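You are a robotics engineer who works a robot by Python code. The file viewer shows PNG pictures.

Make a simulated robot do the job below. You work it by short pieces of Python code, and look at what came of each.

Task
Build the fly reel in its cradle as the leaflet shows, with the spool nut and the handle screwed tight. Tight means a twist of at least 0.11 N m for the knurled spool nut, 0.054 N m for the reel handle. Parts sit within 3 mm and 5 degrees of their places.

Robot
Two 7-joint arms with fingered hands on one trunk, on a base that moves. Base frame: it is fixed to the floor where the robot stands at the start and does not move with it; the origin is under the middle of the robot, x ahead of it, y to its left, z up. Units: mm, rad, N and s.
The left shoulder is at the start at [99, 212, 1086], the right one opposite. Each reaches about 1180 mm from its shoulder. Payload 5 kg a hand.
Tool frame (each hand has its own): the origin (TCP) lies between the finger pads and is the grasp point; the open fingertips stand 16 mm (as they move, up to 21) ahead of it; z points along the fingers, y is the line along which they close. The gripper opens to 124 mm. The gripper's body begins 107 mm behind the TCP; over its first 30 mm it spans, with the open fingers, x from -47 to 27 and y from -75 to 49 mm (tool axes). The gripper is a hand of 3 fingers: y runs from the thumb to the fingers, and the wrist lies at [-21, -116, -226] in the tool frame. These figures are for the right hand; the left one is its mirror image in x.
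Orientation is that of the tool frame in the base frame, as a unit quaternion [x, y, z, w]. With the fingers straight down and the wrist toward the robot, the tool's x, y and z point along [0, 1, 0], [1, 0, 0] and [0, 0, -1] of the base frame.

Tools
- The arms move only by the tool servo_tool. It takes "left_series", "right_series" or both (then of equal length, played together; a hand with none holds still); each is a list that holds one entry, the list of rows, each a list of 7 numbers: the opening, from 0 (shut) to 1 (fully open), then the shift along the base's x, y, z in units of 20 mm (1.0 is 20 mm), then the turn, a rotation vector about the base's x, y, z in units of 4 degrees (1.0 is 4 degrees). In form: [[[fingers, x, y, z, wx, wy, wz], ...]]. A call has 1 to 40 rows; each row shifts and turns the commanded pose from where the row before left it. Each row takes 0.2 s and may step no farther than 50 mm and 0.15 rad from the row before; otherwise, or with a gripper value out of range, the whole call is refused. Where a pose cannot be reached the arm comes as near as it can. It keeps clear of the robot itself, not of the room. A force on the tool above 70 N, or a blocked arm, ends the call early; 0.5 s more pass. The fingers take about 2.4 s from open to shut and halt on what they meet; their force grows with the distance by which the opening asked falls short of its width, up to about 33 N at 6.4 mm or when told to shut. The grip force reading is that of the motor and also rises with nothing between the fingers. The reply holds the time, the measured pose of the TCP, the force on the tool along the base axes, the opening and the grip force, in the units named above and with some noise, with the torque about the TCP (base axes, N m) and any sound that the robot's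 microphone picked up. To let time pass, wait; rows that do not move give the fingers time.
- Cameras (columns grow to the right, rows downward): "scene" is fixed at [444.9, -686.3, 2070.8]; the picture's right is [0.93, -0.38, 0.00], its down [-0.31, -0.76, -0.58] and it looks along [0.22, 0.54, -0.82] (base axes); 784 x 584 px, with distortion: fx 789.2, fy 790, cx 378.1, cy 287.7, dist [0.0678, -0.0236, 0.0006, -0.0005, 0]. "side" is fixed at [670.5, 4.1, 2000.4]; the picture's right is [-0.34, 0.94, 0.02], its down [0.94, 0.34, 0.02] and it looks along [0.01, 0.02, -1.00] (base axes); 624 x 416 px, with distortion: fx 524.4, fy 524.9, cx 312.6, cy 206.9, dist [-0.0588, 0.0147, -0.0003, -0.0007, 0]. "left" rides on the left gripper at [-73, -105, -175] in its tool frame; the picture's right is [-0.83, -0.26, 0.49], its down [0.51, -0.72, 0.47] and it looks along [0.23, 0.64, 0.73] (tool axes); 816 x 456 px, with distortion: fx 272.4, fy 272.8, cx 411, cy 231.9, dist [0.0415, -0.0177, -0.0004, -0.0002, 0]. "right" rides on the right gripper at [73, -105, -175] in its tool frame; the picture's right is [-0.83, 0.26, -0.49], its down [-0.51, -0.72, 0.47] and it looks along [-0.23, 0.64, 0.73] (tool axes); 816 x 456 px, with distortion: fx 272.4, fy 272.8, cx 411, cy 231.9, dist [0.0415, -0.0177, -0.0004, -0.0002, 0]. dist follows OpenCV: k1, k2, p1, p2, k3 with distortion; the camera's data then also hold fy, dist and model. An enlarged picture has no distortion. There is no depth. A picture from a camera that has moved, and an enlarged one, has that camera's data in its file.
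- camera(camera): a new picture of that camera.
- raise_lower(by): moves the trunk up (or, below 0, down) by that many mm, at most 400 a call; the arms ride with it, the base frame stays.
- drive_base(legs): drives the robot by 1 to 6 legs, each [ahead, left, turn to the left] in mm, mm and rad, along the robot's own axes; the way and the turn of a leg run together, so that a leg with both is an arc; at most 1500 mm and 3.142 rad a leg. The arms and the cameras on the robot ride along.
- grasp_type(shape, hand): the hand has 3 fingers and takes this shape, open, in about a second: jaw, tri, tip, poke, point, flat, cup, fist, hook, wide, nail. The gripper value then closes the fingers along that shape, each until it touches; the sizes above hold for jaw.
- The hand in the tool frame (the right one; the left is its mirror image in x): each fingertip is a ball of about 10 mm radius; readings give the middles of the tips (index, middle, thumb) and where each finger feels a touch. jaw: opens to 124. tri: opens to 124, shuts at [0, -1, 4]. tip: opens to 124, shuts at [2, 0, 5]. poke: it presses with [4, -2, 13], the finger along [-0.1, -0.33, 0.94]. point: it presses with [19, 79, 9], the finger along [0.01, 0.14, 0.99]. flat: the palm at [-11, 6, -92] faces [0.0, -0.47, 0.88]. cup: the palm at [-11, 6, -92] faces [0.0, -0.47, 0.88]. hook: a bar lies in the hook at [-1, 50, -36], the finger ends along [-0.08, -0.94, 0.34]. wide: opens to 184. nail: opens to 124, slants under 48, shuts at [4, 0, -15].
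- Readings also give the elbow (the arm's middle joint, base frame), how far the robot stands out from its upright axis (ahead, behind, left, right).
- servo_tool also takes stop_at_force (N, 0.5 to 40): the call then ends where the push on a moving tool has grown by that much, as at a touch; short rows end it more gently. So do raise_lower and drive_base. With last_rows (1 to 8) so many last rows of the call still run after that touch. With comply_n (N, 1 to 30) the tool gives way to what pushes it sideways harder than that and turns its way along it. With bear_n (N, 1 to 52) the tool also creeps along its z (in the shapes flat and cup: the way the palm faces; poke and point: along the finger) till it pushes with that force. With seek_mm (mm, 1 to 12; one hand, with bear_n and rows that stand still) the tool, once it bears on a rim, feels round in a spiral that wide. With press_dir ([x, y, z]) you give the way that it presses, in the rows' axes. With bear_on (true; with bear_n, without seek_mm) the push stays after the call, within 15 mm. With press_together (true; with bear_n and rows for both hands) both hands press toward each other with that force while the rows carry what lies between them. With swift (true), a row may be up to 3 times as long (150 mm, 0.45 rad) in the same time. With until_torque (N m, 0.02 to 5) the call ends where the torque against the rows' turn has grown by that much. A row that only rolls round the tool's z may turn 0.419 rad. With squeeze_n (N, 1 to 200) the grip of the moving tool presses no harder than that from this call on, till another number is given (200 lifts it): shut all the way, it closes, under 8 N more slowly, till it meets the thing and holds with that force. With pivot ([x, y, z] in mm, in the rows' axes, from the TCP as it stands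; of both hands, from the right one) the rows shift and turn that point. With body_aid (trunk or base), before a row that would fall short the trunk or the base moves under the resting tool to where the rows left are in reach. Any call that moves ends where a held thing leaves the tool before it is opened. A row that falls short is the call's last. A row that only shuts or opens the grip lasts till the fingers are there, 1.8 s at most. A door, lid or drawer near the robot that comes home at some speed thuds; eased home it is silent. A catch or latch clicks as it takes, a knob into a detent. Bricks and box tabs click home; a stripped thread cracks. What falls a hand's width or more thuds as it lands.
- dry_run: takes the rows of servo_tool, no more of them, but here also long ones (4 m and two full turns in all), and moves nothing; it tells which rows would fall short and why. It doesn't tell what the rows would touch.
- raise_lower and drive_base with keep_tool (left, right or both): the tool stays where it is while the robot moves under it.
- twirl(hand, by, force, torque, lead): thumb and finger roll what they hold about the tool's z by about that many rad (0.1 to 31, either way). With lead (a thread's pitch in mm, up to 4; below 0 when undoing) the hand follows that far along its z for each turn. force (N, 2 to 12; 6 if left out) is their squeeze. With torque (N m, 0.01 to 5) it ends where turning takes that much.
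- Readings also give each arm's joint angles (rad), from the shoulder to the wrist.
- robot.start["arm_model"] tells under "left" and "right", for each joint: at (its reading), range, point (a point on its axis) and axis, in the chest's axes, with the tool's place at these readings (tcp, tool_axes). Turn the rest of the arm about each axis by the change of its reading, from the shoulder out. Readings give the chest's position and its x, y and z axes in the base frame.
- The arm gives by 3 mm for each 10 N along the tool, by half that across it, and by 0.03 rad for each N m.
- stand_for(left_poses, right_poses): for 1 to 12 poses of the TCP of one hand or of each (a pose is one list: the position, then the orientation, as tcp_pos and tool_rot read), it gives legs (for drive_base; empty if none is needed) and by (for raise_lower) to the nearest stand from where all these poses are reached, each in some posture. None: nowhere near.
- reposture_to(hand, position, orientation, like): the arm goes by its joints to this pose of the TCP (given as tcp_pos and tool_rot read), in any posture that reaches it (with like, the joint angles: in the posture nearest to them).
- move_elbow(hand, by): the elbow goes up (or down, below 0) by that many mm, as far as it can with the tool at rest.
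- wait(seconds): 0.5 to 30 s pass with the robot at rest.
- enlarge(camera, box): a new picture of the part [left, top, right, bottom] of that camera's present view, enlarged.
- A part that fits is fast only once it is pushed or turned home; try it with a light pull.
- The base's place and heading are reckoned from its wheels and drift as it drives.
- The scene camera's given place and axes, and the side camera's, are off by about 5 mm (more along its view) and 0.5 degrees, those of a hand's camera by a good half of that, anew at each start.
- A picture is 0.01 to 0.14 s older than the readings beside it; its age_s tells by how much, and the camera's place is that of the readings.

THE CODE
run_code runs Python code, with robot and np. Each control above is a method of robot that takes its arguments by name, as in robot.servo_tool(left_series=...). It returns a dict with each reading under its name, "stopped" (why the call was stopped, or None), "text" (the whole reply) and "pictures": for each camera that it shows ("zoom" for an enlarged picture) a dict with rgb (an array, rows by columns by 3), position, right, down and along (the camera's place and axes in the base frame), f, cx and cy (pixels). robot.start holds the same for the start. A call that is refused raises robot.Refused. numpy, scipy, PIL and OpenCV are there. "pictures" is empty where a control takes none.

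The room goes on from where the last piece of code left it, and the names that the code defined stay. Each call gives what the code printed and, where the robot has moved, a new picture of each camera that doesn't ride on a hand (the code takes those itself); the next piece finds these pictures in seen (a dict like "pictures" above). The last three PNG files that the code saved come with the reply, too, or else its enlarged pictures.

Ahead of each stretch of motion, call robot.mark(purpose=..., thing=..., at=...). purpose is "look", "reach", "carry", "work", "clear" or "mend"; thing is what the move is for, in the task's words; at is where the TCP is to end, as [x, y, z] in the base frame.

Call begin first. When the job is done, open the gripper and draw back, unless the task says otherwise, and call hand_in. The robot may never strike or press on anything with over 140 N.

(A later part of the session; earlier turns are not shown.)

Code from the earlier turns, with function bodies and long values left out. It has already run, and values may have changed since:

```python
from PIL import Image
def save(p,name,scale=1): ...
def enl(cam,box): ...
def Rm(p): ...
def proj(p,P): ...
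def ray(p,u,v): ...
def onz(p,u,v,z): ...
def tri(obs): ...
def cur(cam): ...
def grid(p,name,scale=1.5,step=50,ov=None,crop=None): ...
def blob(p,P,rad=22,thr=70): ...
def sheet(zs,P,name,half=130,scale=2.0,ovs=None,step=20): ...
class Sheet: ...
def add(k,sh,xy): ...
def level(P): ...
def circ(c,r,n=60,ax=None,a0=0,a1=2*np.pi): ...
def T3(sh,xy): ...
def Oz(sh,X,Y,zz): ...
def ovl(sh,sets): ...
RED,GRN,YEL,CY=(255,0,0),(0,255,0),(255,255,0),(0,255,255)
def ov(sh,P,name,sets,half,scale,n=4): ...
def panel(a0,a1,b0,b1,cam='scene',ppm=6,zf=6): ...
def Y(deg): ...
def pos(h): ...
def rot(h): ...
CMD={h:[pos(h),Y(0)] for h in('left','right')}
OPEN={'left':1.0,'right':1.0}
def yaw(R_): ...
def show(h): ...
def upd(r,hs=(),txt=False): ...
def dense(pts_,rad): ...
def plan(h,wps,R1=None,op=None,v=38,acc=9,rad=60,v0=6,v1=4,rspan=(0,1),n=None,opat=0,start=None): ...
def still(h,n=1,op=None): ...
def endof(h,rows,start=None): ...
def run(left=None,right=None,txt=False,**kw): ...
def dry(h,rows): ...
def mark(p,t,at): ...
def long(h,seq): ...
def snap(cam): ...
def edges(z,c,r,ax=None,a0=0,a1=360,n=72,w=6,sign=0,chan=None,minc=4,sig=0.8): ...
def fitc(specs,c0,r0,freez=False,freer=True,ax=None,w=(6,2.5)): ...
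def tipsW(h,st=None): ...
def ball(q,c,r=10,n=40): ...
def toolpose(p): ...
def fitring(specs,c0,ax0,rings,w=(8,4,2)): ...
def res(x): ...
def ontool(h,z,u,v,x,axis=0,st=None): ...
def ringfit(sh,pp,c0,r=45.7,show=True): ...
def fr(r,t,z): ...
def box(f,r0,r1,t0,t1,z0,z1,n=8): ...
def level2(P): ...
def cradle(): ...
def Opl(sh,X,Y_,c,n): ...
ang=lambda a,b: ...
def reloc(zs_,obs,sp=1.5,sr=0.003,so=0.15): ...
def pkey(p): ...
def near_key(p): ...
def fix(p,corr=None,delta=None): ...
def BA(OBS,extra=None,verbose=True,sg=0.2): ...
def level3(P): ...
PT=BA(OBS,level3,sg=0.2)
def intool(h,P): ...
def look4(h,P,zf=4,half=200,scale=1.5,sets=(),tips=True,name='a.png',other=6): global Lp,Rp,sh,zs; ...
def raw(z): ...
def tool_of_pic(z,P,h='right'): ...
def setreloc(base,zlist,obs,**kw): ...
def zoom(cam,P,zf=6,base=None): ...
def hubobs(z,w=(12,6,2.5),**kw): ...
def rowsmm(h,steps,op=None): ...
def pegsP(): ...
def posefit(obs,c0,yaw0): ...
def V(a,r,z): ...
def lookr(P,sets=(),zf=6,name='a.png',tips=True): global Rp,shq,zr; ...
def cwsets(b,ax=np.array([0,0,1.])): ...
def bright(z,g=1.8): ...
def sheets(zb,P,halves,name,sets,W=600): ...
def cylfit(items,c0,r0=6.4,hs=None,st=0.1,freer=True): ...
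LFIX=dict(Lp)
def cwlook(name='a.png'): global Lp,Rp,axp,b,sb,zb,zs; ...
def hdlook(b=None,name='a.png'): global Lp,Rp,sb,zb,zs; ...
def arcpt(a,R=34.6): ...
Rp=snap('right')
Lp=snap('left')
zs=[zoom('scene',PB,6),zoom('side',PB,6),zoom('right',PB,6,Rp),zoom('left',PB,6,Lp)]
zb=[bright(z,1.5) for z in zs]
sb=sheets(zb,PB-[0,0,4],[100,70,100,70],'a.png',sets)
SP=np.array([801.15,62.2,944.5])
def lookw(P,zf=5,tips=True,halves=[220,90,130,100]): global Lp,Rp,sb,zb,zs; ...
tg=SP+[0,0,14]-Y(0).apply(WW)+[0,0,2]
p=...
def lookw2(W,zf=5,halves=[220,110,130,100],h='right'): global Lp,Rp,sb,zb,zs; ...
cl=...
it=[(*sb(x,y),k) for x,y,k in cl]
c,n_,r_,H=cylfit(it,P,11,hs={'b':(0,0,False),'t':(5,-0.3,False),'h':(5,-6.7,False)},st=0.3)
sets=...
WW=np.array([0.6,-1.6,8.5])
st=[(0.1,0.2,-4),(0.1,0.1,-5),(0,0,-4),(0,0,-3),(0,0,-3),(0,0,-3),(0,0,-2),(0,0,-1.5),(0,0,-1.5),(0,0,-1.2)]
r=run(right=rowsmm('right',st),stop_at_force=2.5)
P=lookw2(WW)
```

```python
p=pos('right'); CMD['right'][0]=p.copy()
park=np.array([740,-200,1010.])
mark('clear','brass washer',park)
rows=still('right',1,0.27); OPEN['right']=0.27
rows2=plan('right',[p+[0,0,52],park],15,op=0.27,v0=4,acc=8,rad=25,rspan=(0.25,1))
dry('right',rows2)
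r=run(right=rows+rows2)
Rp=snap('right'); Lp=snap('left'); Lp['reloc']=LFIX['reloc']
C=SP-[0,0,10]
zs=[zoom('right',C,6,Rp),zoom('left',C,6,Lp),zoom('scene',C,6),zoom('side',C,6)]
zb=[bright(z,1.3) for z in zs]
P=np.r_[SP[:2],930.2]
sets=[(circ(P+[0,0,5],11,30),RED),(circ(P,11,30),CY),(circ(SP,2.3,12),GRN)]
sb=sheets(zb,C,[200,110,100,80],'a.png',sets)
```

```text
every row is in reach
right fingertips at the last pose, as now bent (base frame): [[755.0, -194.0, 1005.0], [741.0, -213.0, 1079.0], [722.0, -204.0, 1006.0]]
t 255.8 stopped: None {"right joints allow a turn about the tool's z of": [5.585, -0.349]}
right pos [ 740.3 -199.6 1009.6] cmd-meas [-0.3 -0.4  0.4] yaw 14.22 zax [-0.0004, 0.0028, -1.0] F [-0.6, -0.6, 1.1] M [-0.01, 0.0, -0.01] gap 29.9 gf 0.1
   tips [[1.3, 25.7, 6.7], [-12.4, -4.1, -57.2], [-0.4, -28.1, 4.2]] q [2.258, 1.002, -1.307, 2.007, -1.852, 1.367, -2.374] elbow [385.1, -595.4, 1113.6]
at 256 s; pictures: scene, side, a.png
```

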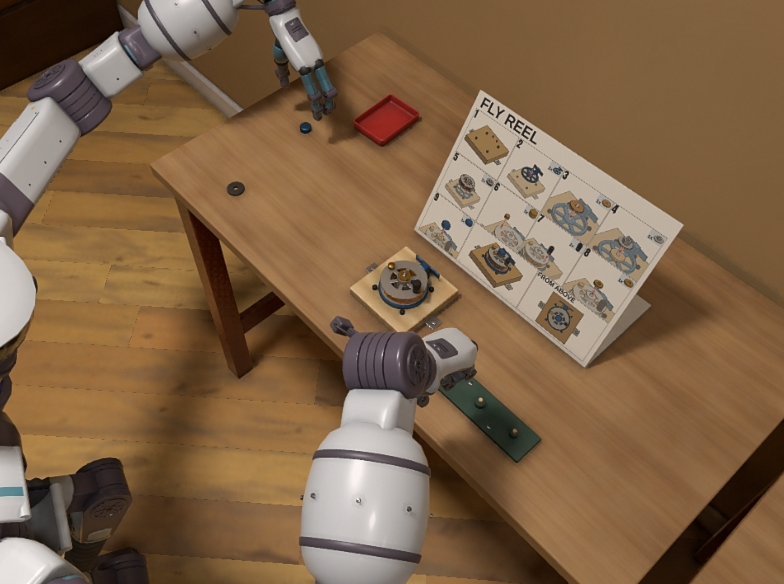

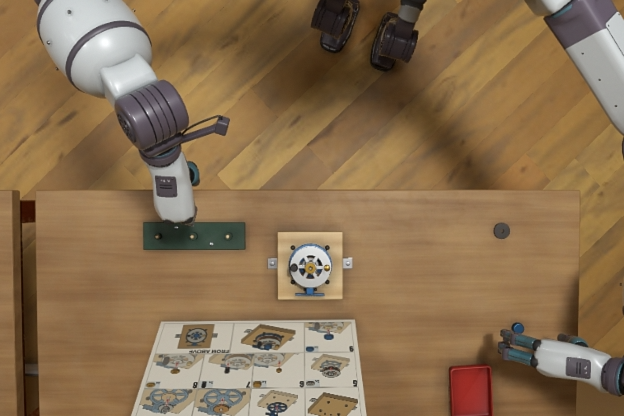

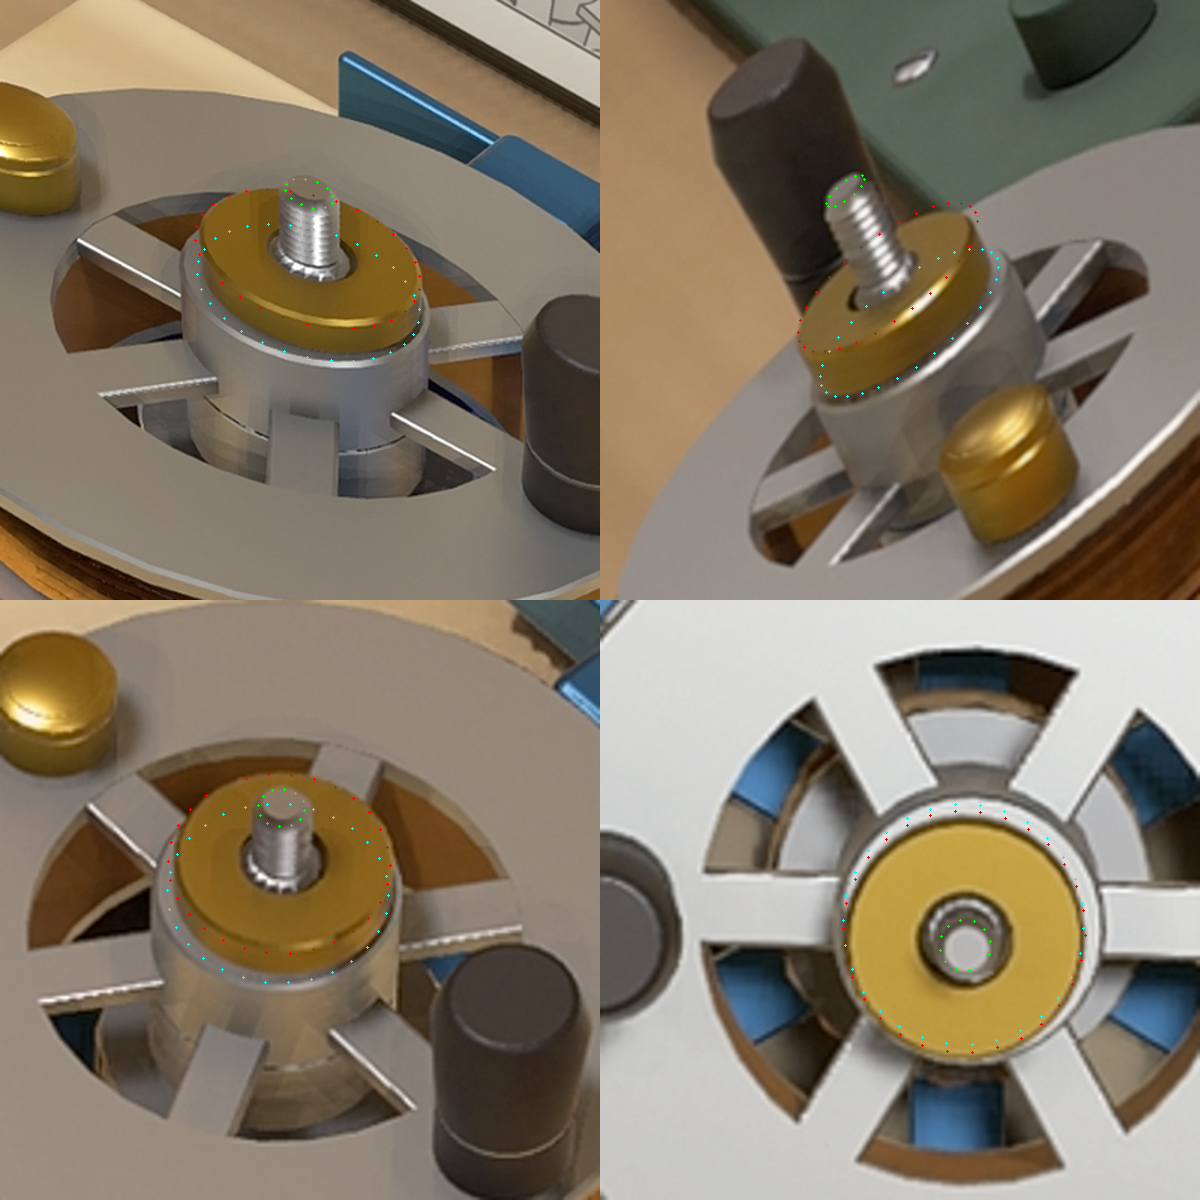

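```python
PN=np.array(PT['nut'],float); print(PN)
zs=[zoom('left',PN,6,Lp),zoom('scene',PN,6),zoom('side',PN,6)]
zb=[bright(z,1.5) for z in zs]
sets=[(circ(PN,11,30),RED),(circ(np.r_[PN[:2],871],12,30),CY)]
sb=sheets(zb,PN-[0,0,6],[200,80,70],'a.png',sets)
e=robot.enlarge(camera='scene',box=[410,205,540,300])
Image.fromarray(e['pictures']['zoom']['rgb']).resize((1300,950),Image.LANCZOS).save('b.png')
```

```text
[779.88 539.28 883.74]
at 256 s; pictures: a.png, b.png
```

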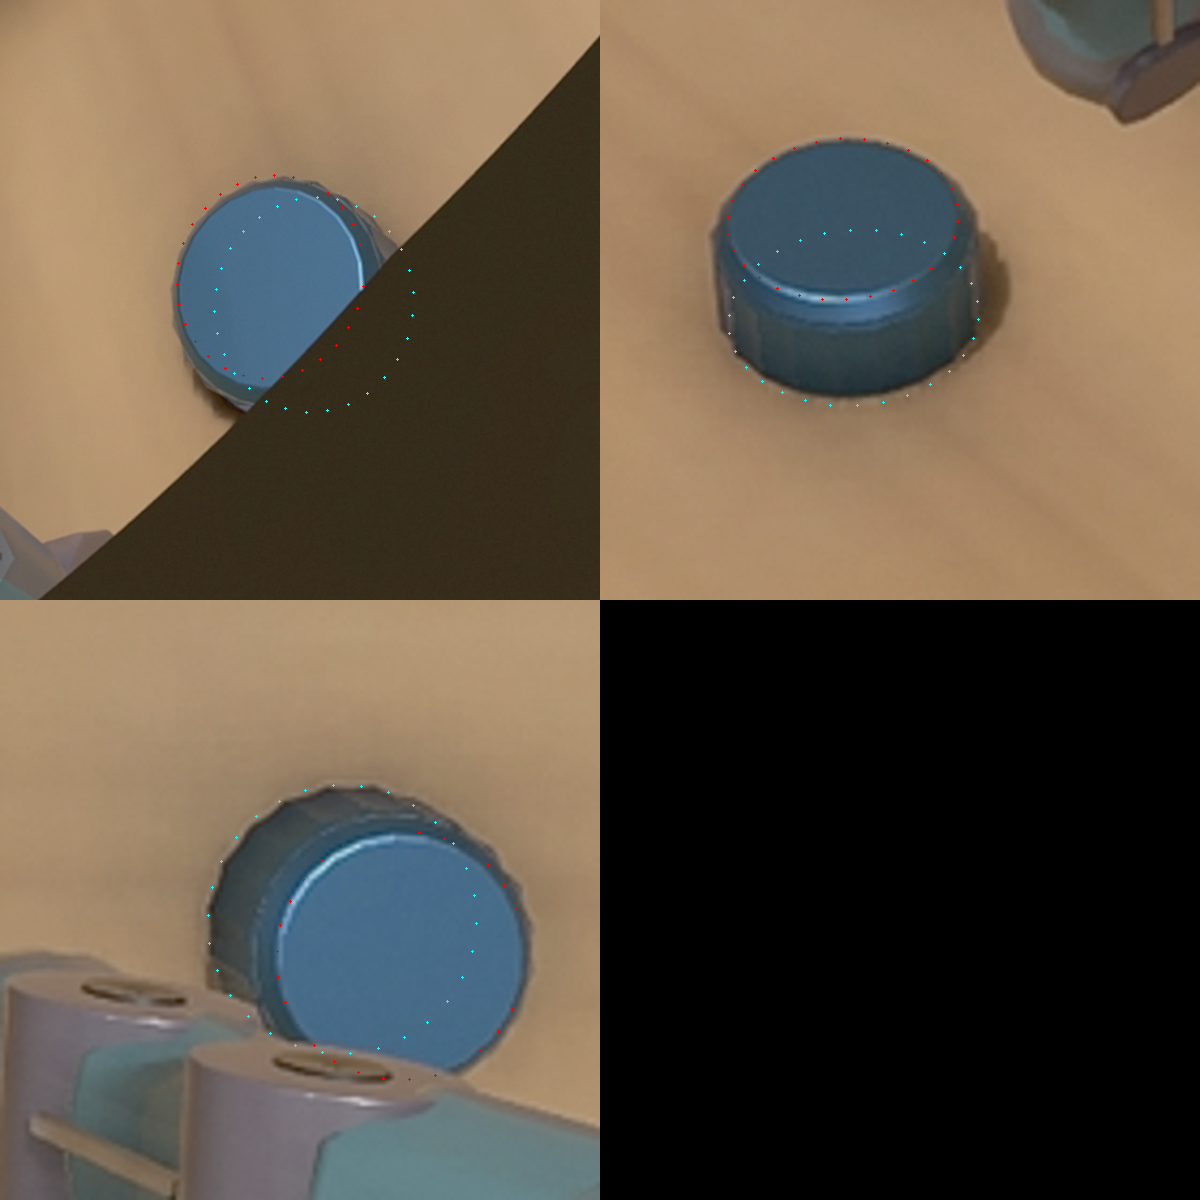

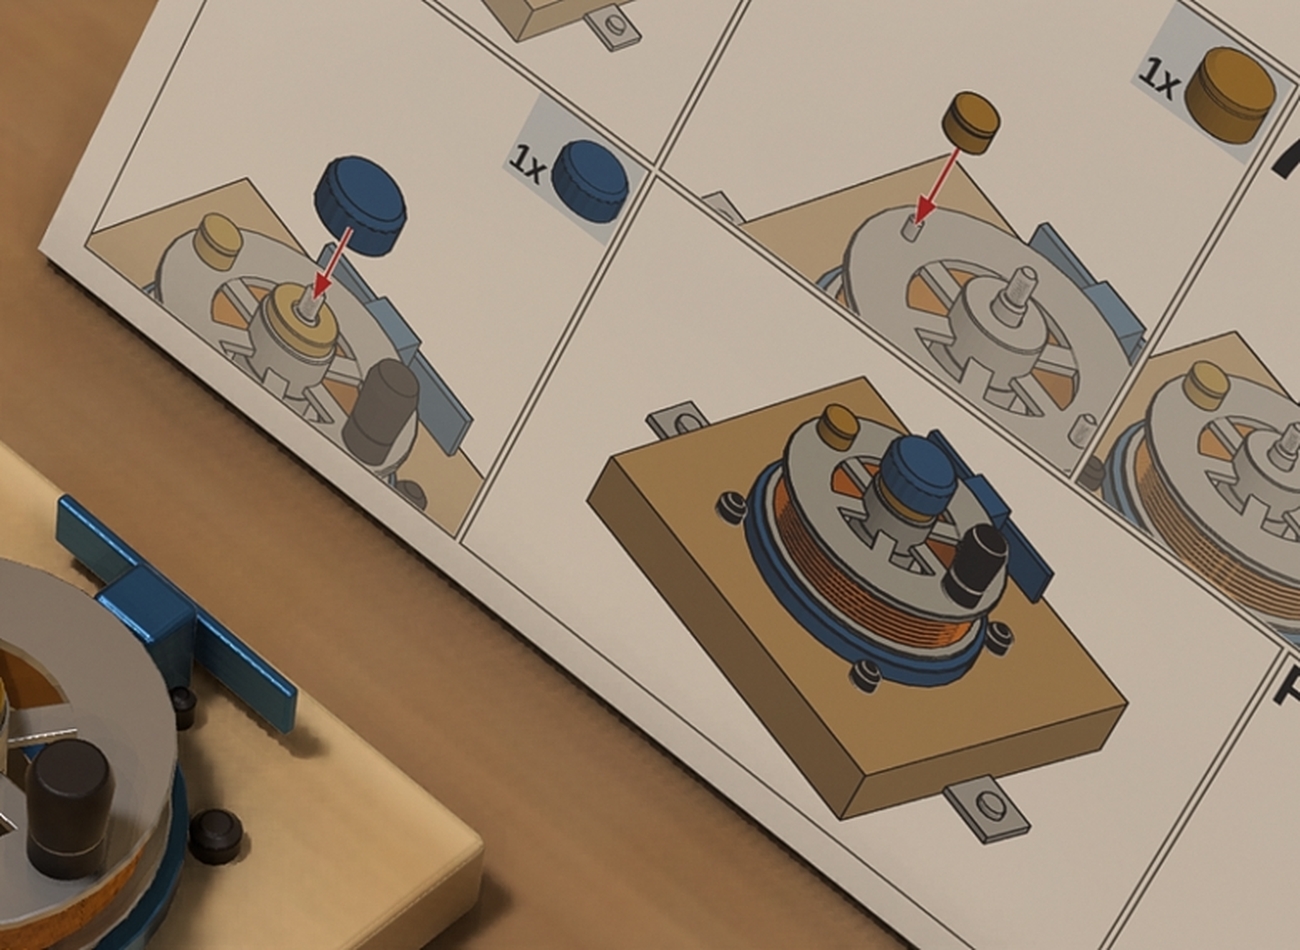

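```python
RFIX={'rp':Rp}
CMD['left']=[pos('left'),rot('left')]
print(pos('left'),yaw(rot('left')) if True else 0)
for yw in (-70,-40,-20):
    print('pick yaw',yw)
    dry('left',long('left',[(PN+[0,0,25],yw),(PN+[0,0,3],yw),(PN+[0,0,60],yw),(np.array([790,300,1000.]),(yw+20)/2),(SP+[0,0,30],20),(SP+[0,0,5],20),(SP+[0,0,5],45),(SP+[0,0,5],-5)]))
```

```text
[781.9 541.2 962.7] -69.71825000826331
pick yaw -70
every row is in reach
left fingertips at the last pose, as now bent (base frame): [[860.0, 45.0, 945.0], [862.0, 68.0, 945.0], [741.0, 67.0, 946.0]]
pick yaw -40
every row is in reach
left fingertips at the last pose, as now bent (base frame): [[860.0, 45.0, 945.0], [862.0, 68.0, 945.0], [741.0, 67.0, 946.0]]
pick yaw -20
every row is in reach
left fingertips at the last pose, as now bent (base frame): [[860.0, 45.0, 945.0], [862.0, 68.0, 945.0], [741.0, 67.0, 946.0]]
at 256 s; pictures: scene, side
```

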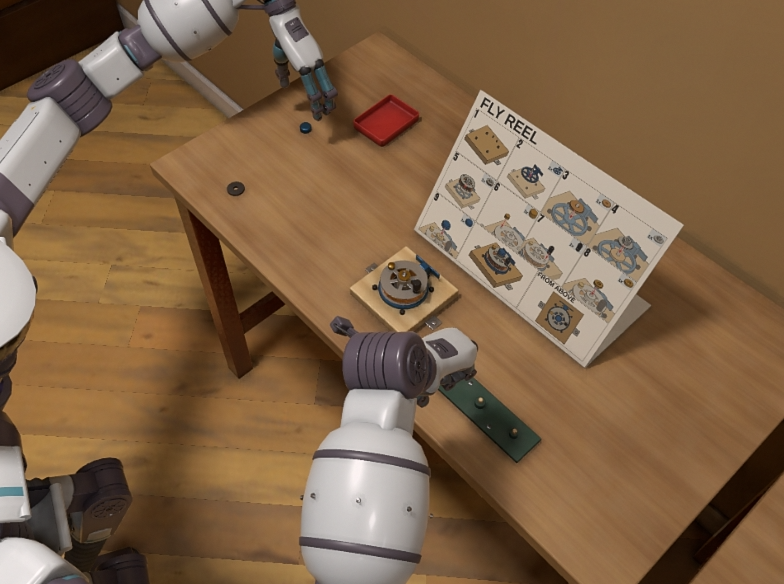

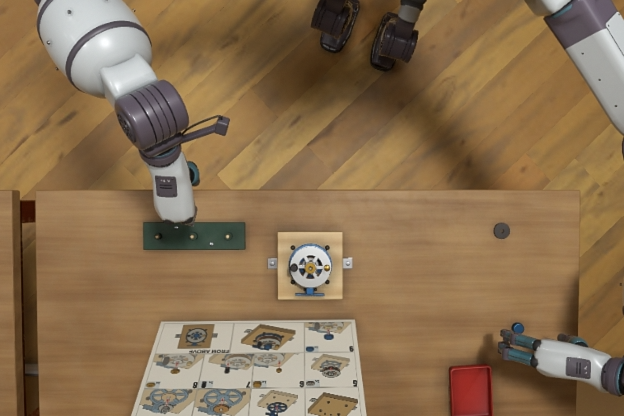

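```python
YN=-35
PC=np.array([-1.0,-1.0,0])
tg=PN+[0,0,20]-Y(YN).apply(PC)
mark('reach','knurled spool nut',tg)
r=robot.grasp_type(shape='tip',hand='left'); upd(r,['left']); OPEN['left']=1.0; CMD['left']=[pos('left'),rot('left')]
rows=plan('left',[tg],YN,op=0.33,n=8,v0=4,v1=2,acc=3)
print(len(rows)); r=run(left=rows)
def lookn(P,zf=5,tips=True,halves=[220,100,100,120],reloc=None):
    global Rp,Lp,zs,zb,sb
    Rp=snap('right'); Lp=snap('left')
    if reloc is not None: Rp['reloc']=reloc
    zs=[zoom('left',P,zf,Lp),zoom('scene',P,6),zoom('side',P,6)]
    try: zs.append(zoom('right',P,6,Rp))
    except Exception as e: print('right cam',e)
    zb=[bright(z,1.6) for z in zs]
    sets=[(circ(P,11,30),RED),(circ(P-[0,0,12.8],12.8,30),CY)]
    if tips:
        tw=tipsW('left'); sets+=[(circ(tw[0],9.8,24),GRN),(circ(tw[2],9.8,24),GRN)]
    sb=sheets(zb,P-[0,0,3],halves,'a.png',sets)
lookn(PN); print(intool('left',PN))
```

```text
t 256.7 stopped: None {}
left pos [782.  541.1 962.8] cmd-meas [-0.1  0.1 -0.1] yaw -69.72 zax [0.0056, 0.003, -1.0] F [-0.4, 0.6, 1.2] M [0.04, -0.01, 0.01] gap 116.1 gf 0.0
   tips [[-0.8, 71.2, 2.9], [12.8, -4.1, -51.2], [0.0, -71.6, 2.1]] q [1.892, 1.066, -0.805, 1.182, 1.829, -1.681, -1.075] elbow [347.0, 620.1, 1034.0]
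9
t 259.1 stopped: None {"left joints allow a turn about the tool's z of": [2.269, -3.491]}
left pos [780.5 538.6 903.7] cmd-meas [0.77 0.93 0.04] yaw -35.23 zax [-0.0026, -0.0036, -1.0] F [-0.1, 0.5, 0.1] M [0.01, -0.02, 0.03] gap 42.8 gf 0.0
   tips [[-0.2, 30.1, 5.4], [13.0, -4.2, -56.9], [-0.3, -31.7, 2.7]] q [1.693, 1.23, -0.798, 1.473, 1.662, -1.258, -0.468] elbow [272.9, 654.2, 1020.6]
[ 0.29 -0.9  19.96]
at 259 s; pictures: scene, side, a.png
```

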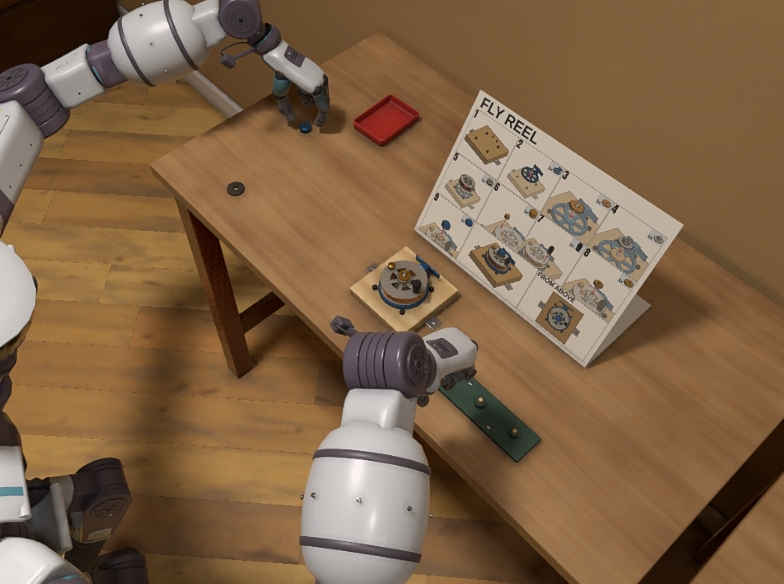

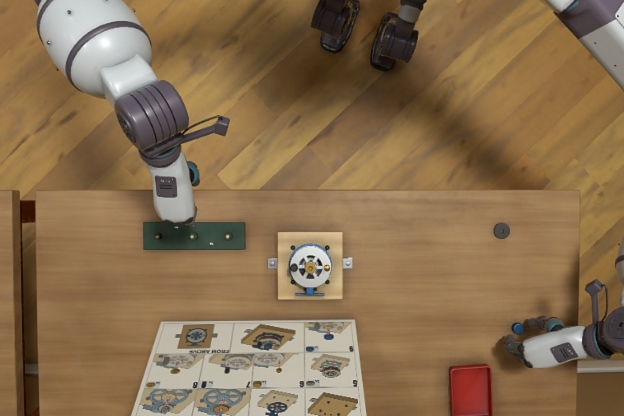

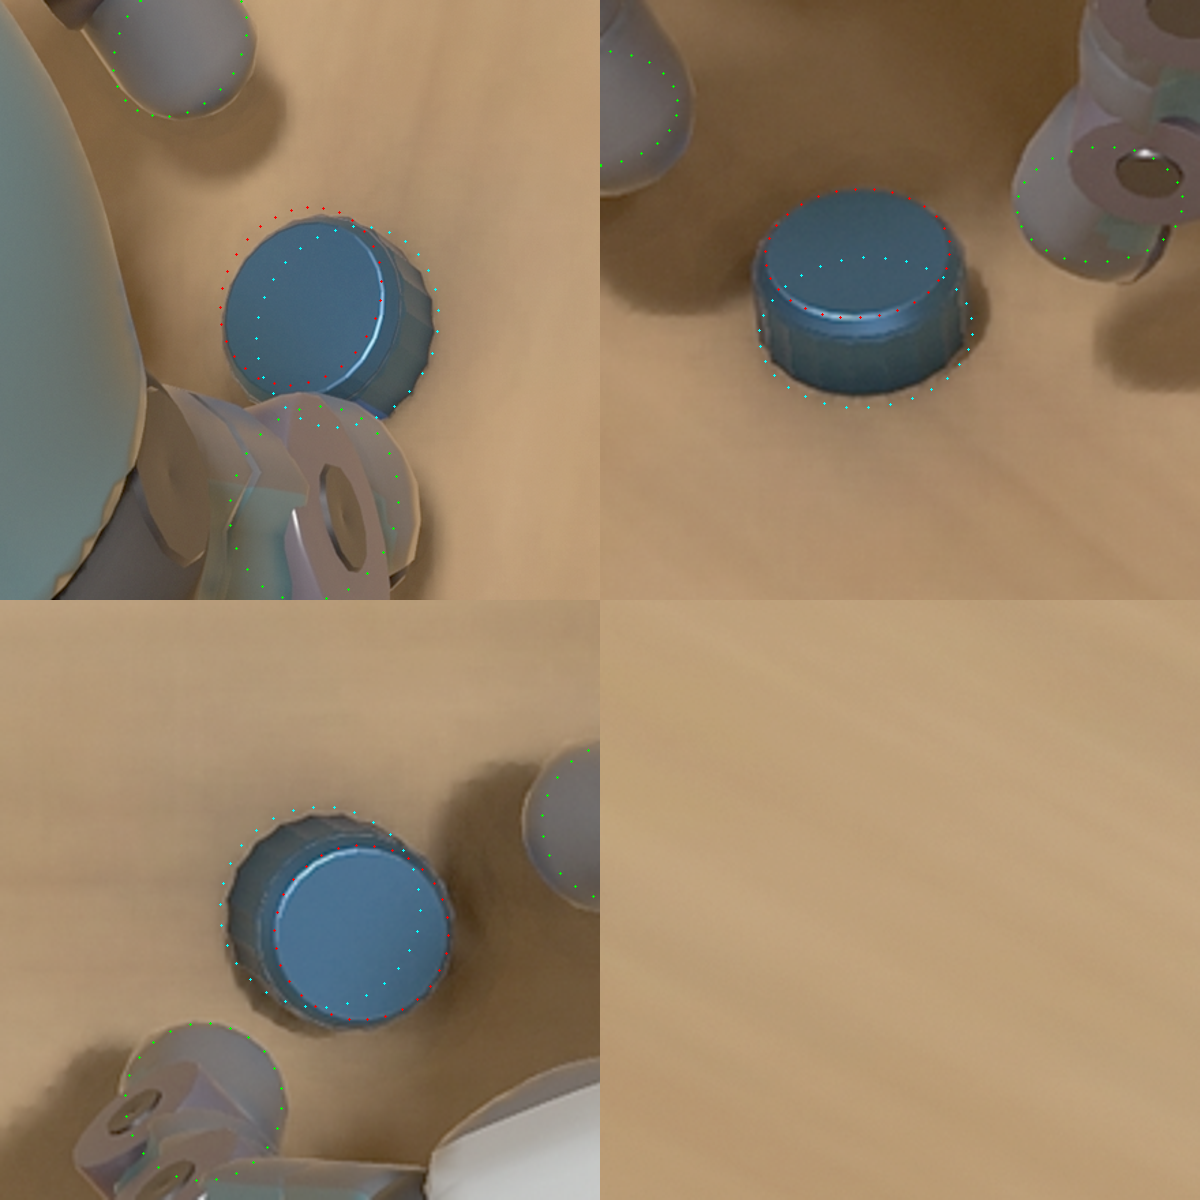

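```python
from scipy.spatial.transform import Rotation as Rot
Rl=rot('left'); dxy=Rl.apply([1.0,-0.7,0]); rv=np.degrees(Rl.apply([-np.radians(3.1),0,0]))
mark('reach','knurled spool nut',pos('left')+[dxy[0],dxy[1],-17.5])
fr=[(.4,-5),(.4,-5),(.2,-3.5),(0,-2),(0,-1.2)]
st=[(dxy[0]*f,dxy[1]*f,dz,*(rv*f)) for f,dz in fr]
r=run(left=rowsmm('left',st,0.28),stop_at_force=3); print(r.get('left_touch'))
lookn(PN); print(intool('left',PN),tipsW('left'))
```

```text
t 260.9 stopped: stopped in row 5 (left hand): the force on the tool changed by as much as was asked; the commanded pose now lies on the row's line, as far along as the tool got {'left_touch': [None, None, [-5.1, -34.5, 16.6]], "left joints allow a turn about the tool's z of": [2.443, -3.491], 'stopped in row 5 (left hand)': "the force on the tool changed by as much as was asked; the commanded pose now lies on the row's line, as far along as the tool got"}
left pos [781.8 540.  887.7] cmd-meas [0. 0. 0.] yaw -35.17 zax [0.0362, -0.0308, -0.9989] F [-0.3, -0.4, 2.9] M [0.01, 0.07, -0.01] gap 33.9 gf 0.1
   tips [[-0.8, 27.0, 4.5], [13.0, -4.2, -56.9], [0.0, -28.9, 3.9]] q [1.698, 1.269, -0.827, 1.494, 1.719, -1.183, -0.49] elbow [258.2, 660.4, 1009.0]
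[None, None, [-5.1, -34.5, 16.6]]
[-1.67 -1.34  3.91] [[803.55 523.67 884.49]
 [783.8  554.79 944.28]
 [758.34 556.51 882.44]]
at 261 s; pictures: scene, side, a.png
```

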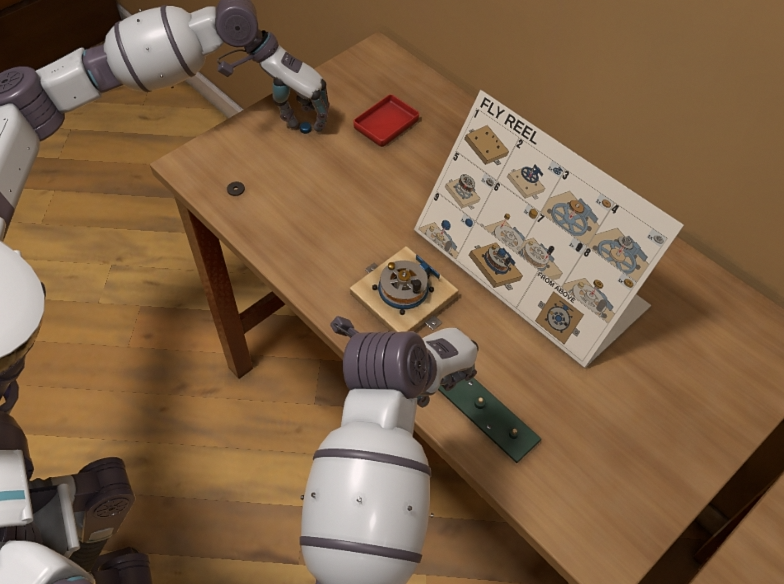

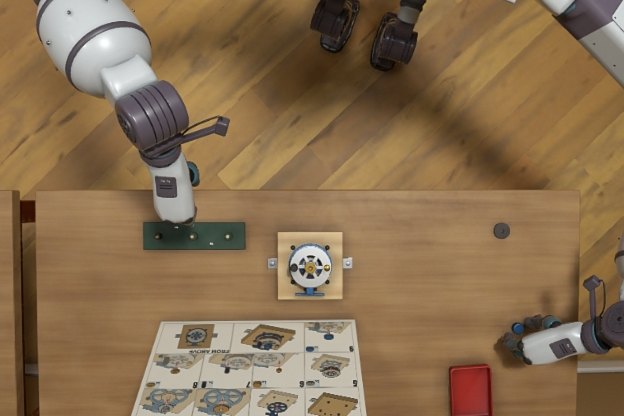

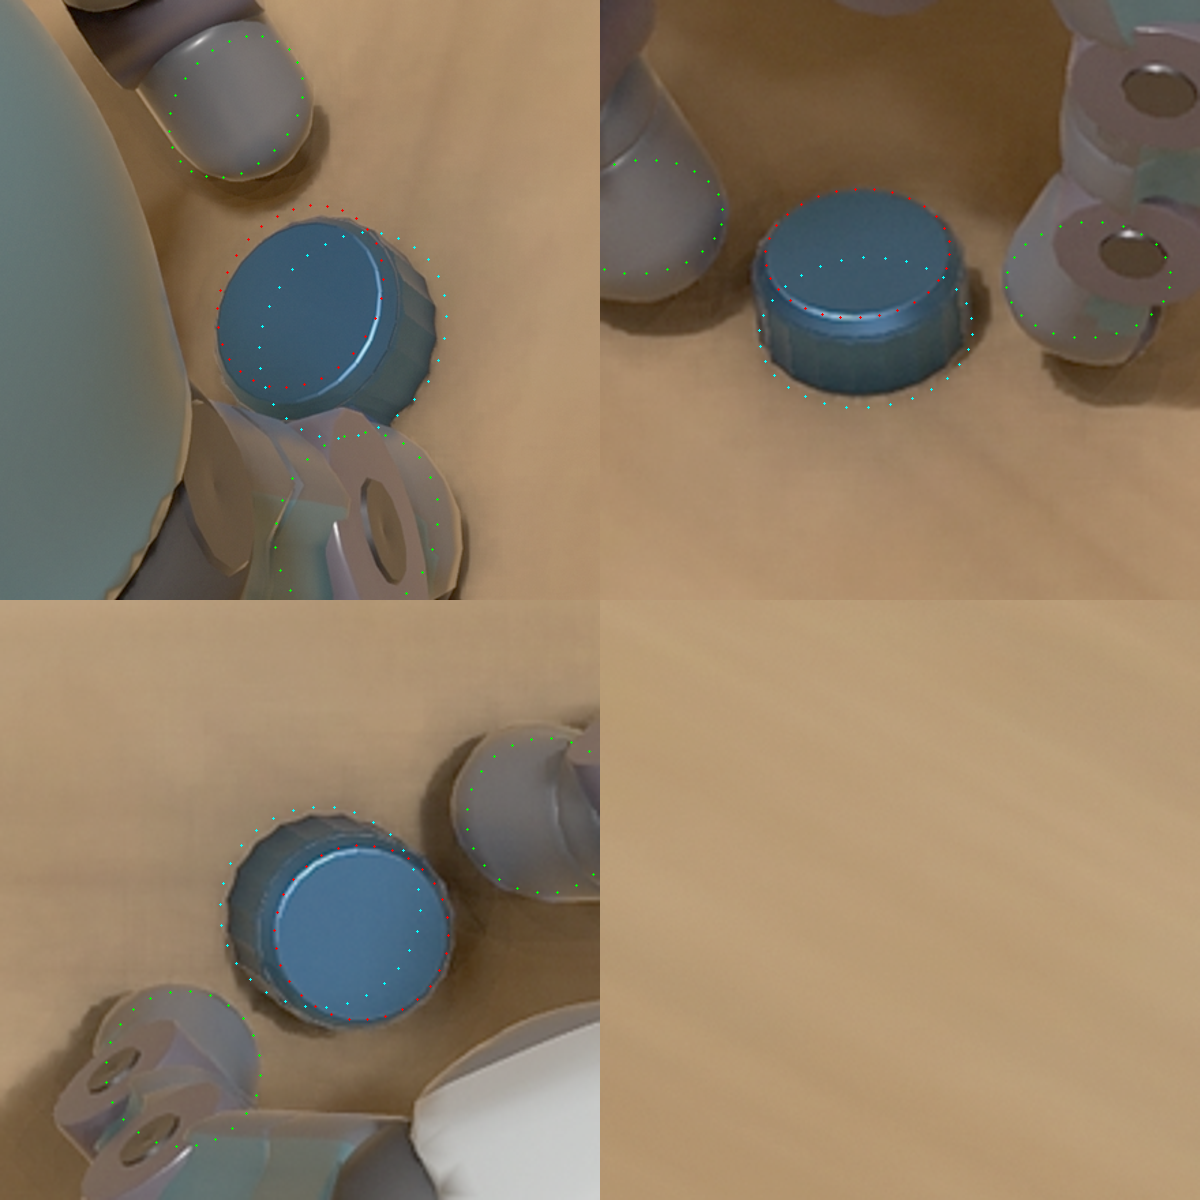

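```python
Rl=rot('left'); CMD['left']=[pos('left'),Rl]
dxy=Rl.apply([-0.4,-0.8,0]); rv=np.degrees(Rl.apply([np.radians(2.0),0,0]))
mark('reach','knurled spool nut',pos('left')+[dxy[0],dxy[1],-1])
r=run(left=rowsmm('left',[(dxy[0],dxy[1],-0.8,*rv)])+still('left',3,0.0),squeeze_n=5,bear_n=2)
print(r.get('left_touch'),r.get('left_mean force'))
lookn(PN); print(intool('left',PN),tipsW('left'))
```

```text
t 263.3 stopped: None {'left_mean force': [-0.07, 0.18, 2.03], 'left_touch': [[-2.4, 11.9, 8.0], None, [-1.5, -12.0, 6.7]], 'right_mean force': [0.14, 0.05, -0.29], "left joints allow a turn about the tool's z of": [2.443, -3.491]}
left pos [780.7 540.3 886.6] cmd-meas [0. 0. 0.] yaw -35.23 zax [0.0199, -0.0122, -0.9997] F [0.1, 0.2, 1.8] M [0.04, -0.02, 0.0] gap 23.1 gf 5.2
   tips [[-2.7, 18.5, 4.7], [11.1, -4.2, -67.7], [-0.5, -19.9, 3.1]] q [1.709, 1.258, -0.833, 1.489, 1.696, -1.21, -0.48] elbow [263.0, 660.3, 1010.2]
[[-2.4, 11.9, 8.0], None, [-1.5, -12.0, 6.7]] [-0.07, 0.18, 2.03]
[-1.31 -0.15  2.85] [[794.34 527.37 882.33]
 [782.33 552.62 954.2 ]
 [764.22 551.33 883.04]]
at 263 s; pictures: scene, side, a.png
```

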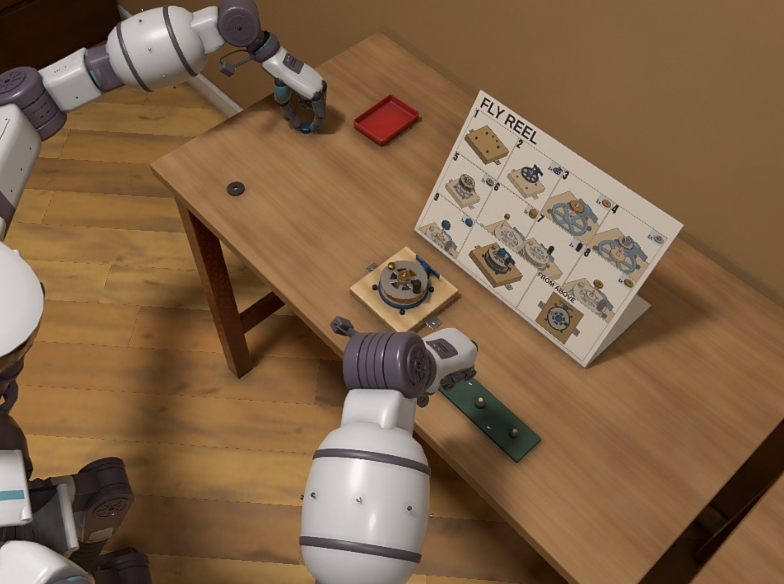

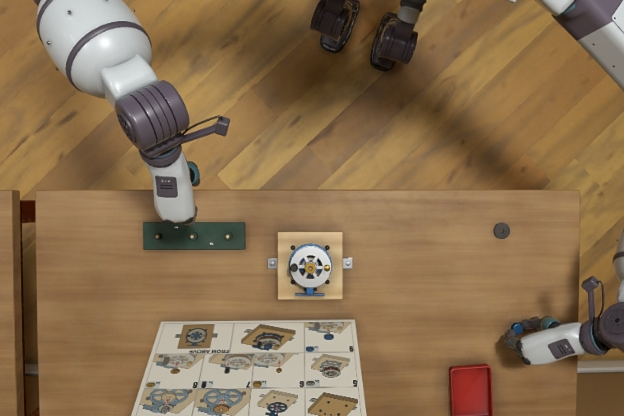

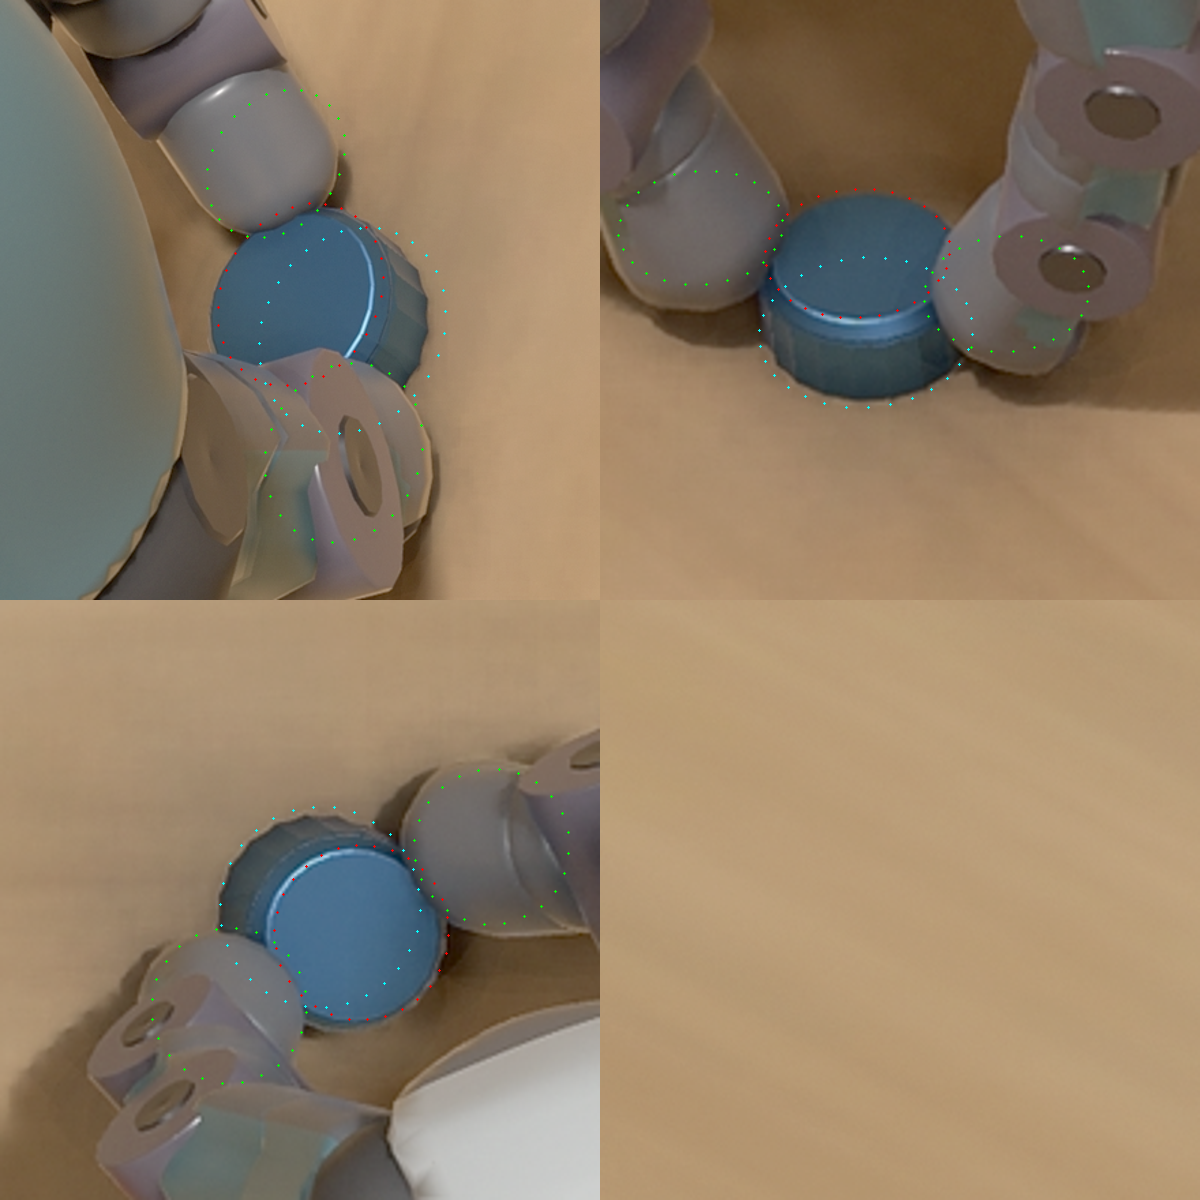

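```python
CMD['left']=[pos('left'),rot('left')]
RNUT=rot('left')   # hand orientation at which the nut is upright
NB=intool('left',np.array([780.5,538.4,871.5])); print('nut bottom in tool',NB)
mark('carry','knurled spool nut',SP+[0,0,28])
r=run(left=rowsmm('left',[(0,0,1.5),(0,0,3),(0,0,5),(0,0,7)]))
print(r.get('left_touch'))
P=pos('left')+rot('left').apply(NB)+[0,0,12.2]
lookn(P,tips=False)
```

```text
nut bottom in tool [-1.69  0.58 15.12]
t 264.8 stopped: stopped in row 4 (left hand): the held thing left the tool; the commanded pose is now the measured one {"left joints allow a turn about the tool's z of": [2.443, -3.491], 'stopped in row 4 (left hand)': 'the held thing left the tool; the commanded pose is now the measured one'}
left pos [780.9 540.1 899.2] cmd-meas [0. 0. 0.] yaw -35.23 zax [0.0199, -0.0122, -0.9997] F [0.7, -0.1, 0.5] M [-0.04, 0.05, -0.02] gap 10.8 gf 0.0
   tips [[-3.8, 14.7, 4.5], [12.2, -4.0, -57.4], [-0.2, -15.0, 2.4]] q [1.724, 1.255, -0.822, 1.489, 1.693, -1.234, -0.471] elbow [267.3, 656.5, 1012.3]
None
at 265 s; pictures: scene, side, a.png
```

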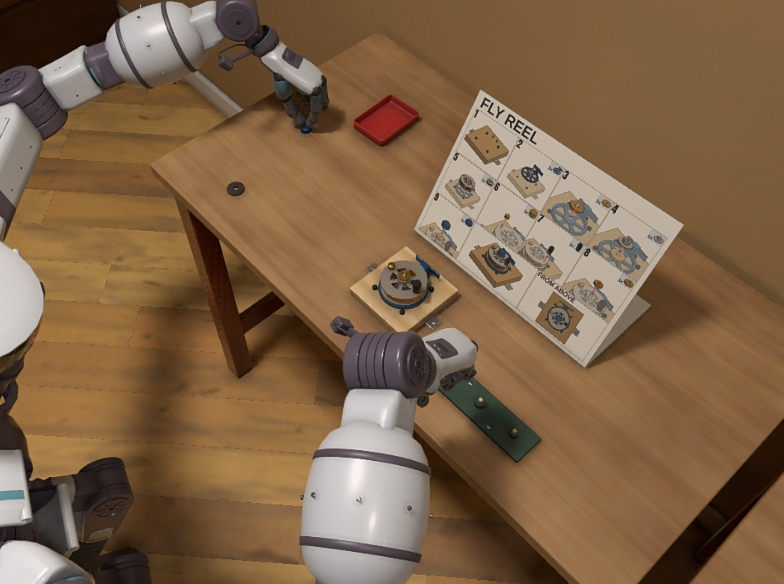

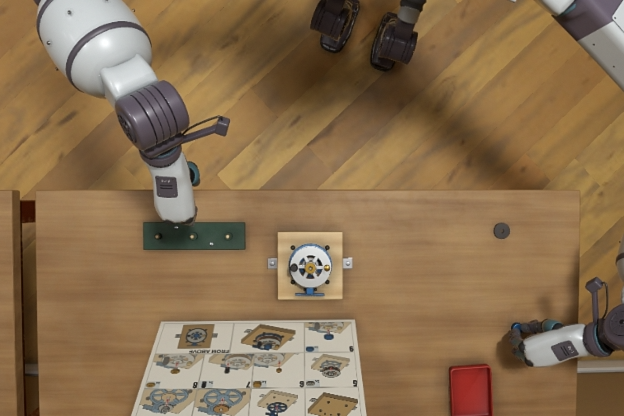

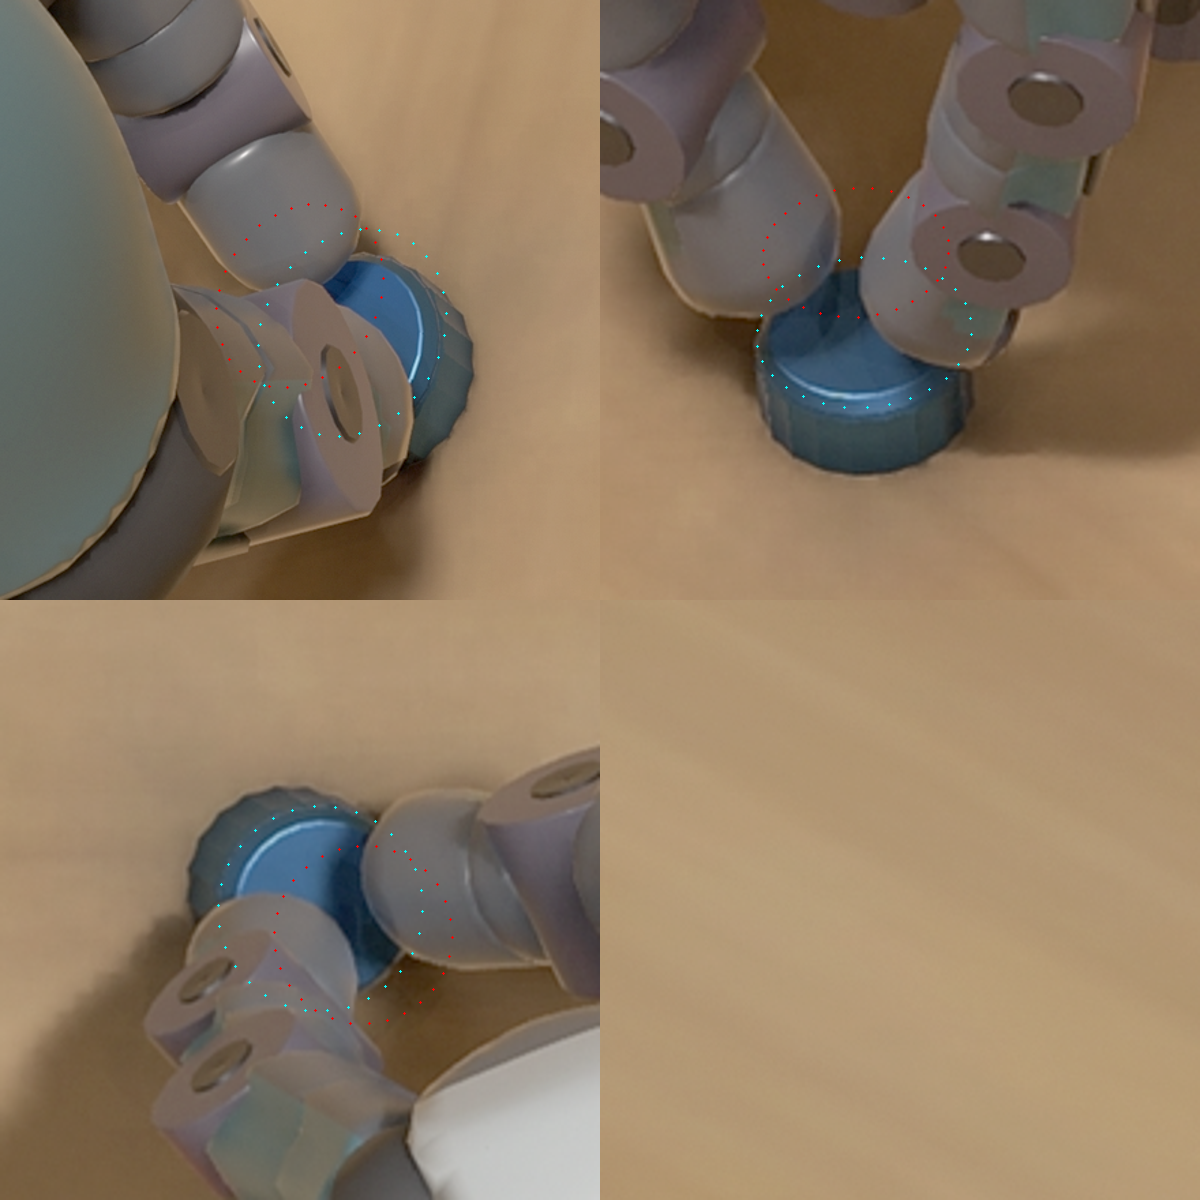

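```python
PN=np.array([780.4,538.4,883.7])
PCN=np.array([-3.0,-1.3,0])
tg=np.r_[PN[:2],872.5]-Y(YN).apply(PCN)
mark('mend','knurled spool nut',tg)
CMD['left']=[pos('left'),rot('left')]
rv=np.degrees((Y(YN)*rot('left').inv()).as_rotvec())
r=run(left=rowsmm('left',[(0,0,4,*(rv/2)),(0,0,3,*(rv/2))],0.3))
r=robot.grasp_type(shape='nail',hand='left'); upd(r,['left']); OPEN['left']=1.0; CMD['left']=[pos('left'),rot('left')]
rows=plan('left',[tg+[0,0,8]],YN,op=0.31,n=8,v0=2,v1=2,acc=1.5)
print(len(rows)); r=run(left=rows)
lookn(PN); print(intool('left',PN),tipsW('left'))
```

```text
t 266.0 stopped: None {"left joints allow a turn about the tool's z of": [2.269, -3.491]}
left pos [781.5 539.8 906.2] cmd-meas [-0.6  0.3  0. ] yaw -35.23 zax [0.0019, -0.008, -1.0] F [0.2, 0.0, 1.5] M [0.04, -0.01, 0.01] gap 35.0 gf 0.0
   tips [[-0.6, 28.2, 5.5], [12.2, -4.0, -57.4], [-0.1, -29.1, 3.2]] q [1.745, 1.244, -0.822, 1.48, 1.681, -1.269, -0.461] elbow [270.9, 654.2, 1015.2]
t 266.9 stopped: None {}
left pos [781.5 539.7 906.2] cmd-meas [-0.6  0.4  0. ] yaw -35.23 zax [0.0019, -0.008, -1.0] F [0.2, -0.8, -0.1] M [-0.01, -0.04, -0.01] gap 117.2 gf 0.1
   tips [[0.7, 70.0, 3.3], [12.2, -4.0, -57.4], [-0.1, -70.9, 1.7]] q [1.745, 1.244, -0.822, 1.48, 1.681, -1.269, -0.461] elbow [270.9, 654.2, 1015.2]
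8
t 269.0 stopped: None {"left joints allow a turn about the tool's z of": [2.443, -3.491]}
left pos [781.9 541.1 879.9] cmd-meas [ 1.29 -0.99  0.6 ] yaw -34.72 zax [-0.0028, 0.0053, -1.0] F [0.8, -0.3, 0.2] M [-0.02, -0.03, -0.02] gap 41.9 gf 1.2
   tips [[-4.2, 31.6, -14.3], [12.2, -5.7, -57.3], [-2.7, -30.8, -17.0]] q [1.707, 1.244, -0.829, 1.484, 1.663, -1.232, -0.463] elbow [271.8, 656.1, 1007.1]
[-3.06  0.28 -3.81] [[805.52 519.57 894.02]
 [784.32 554.07 937.26]
 [755.09 556.33 897.06]]
at 269 s; pictures: scene, side, a.png
```

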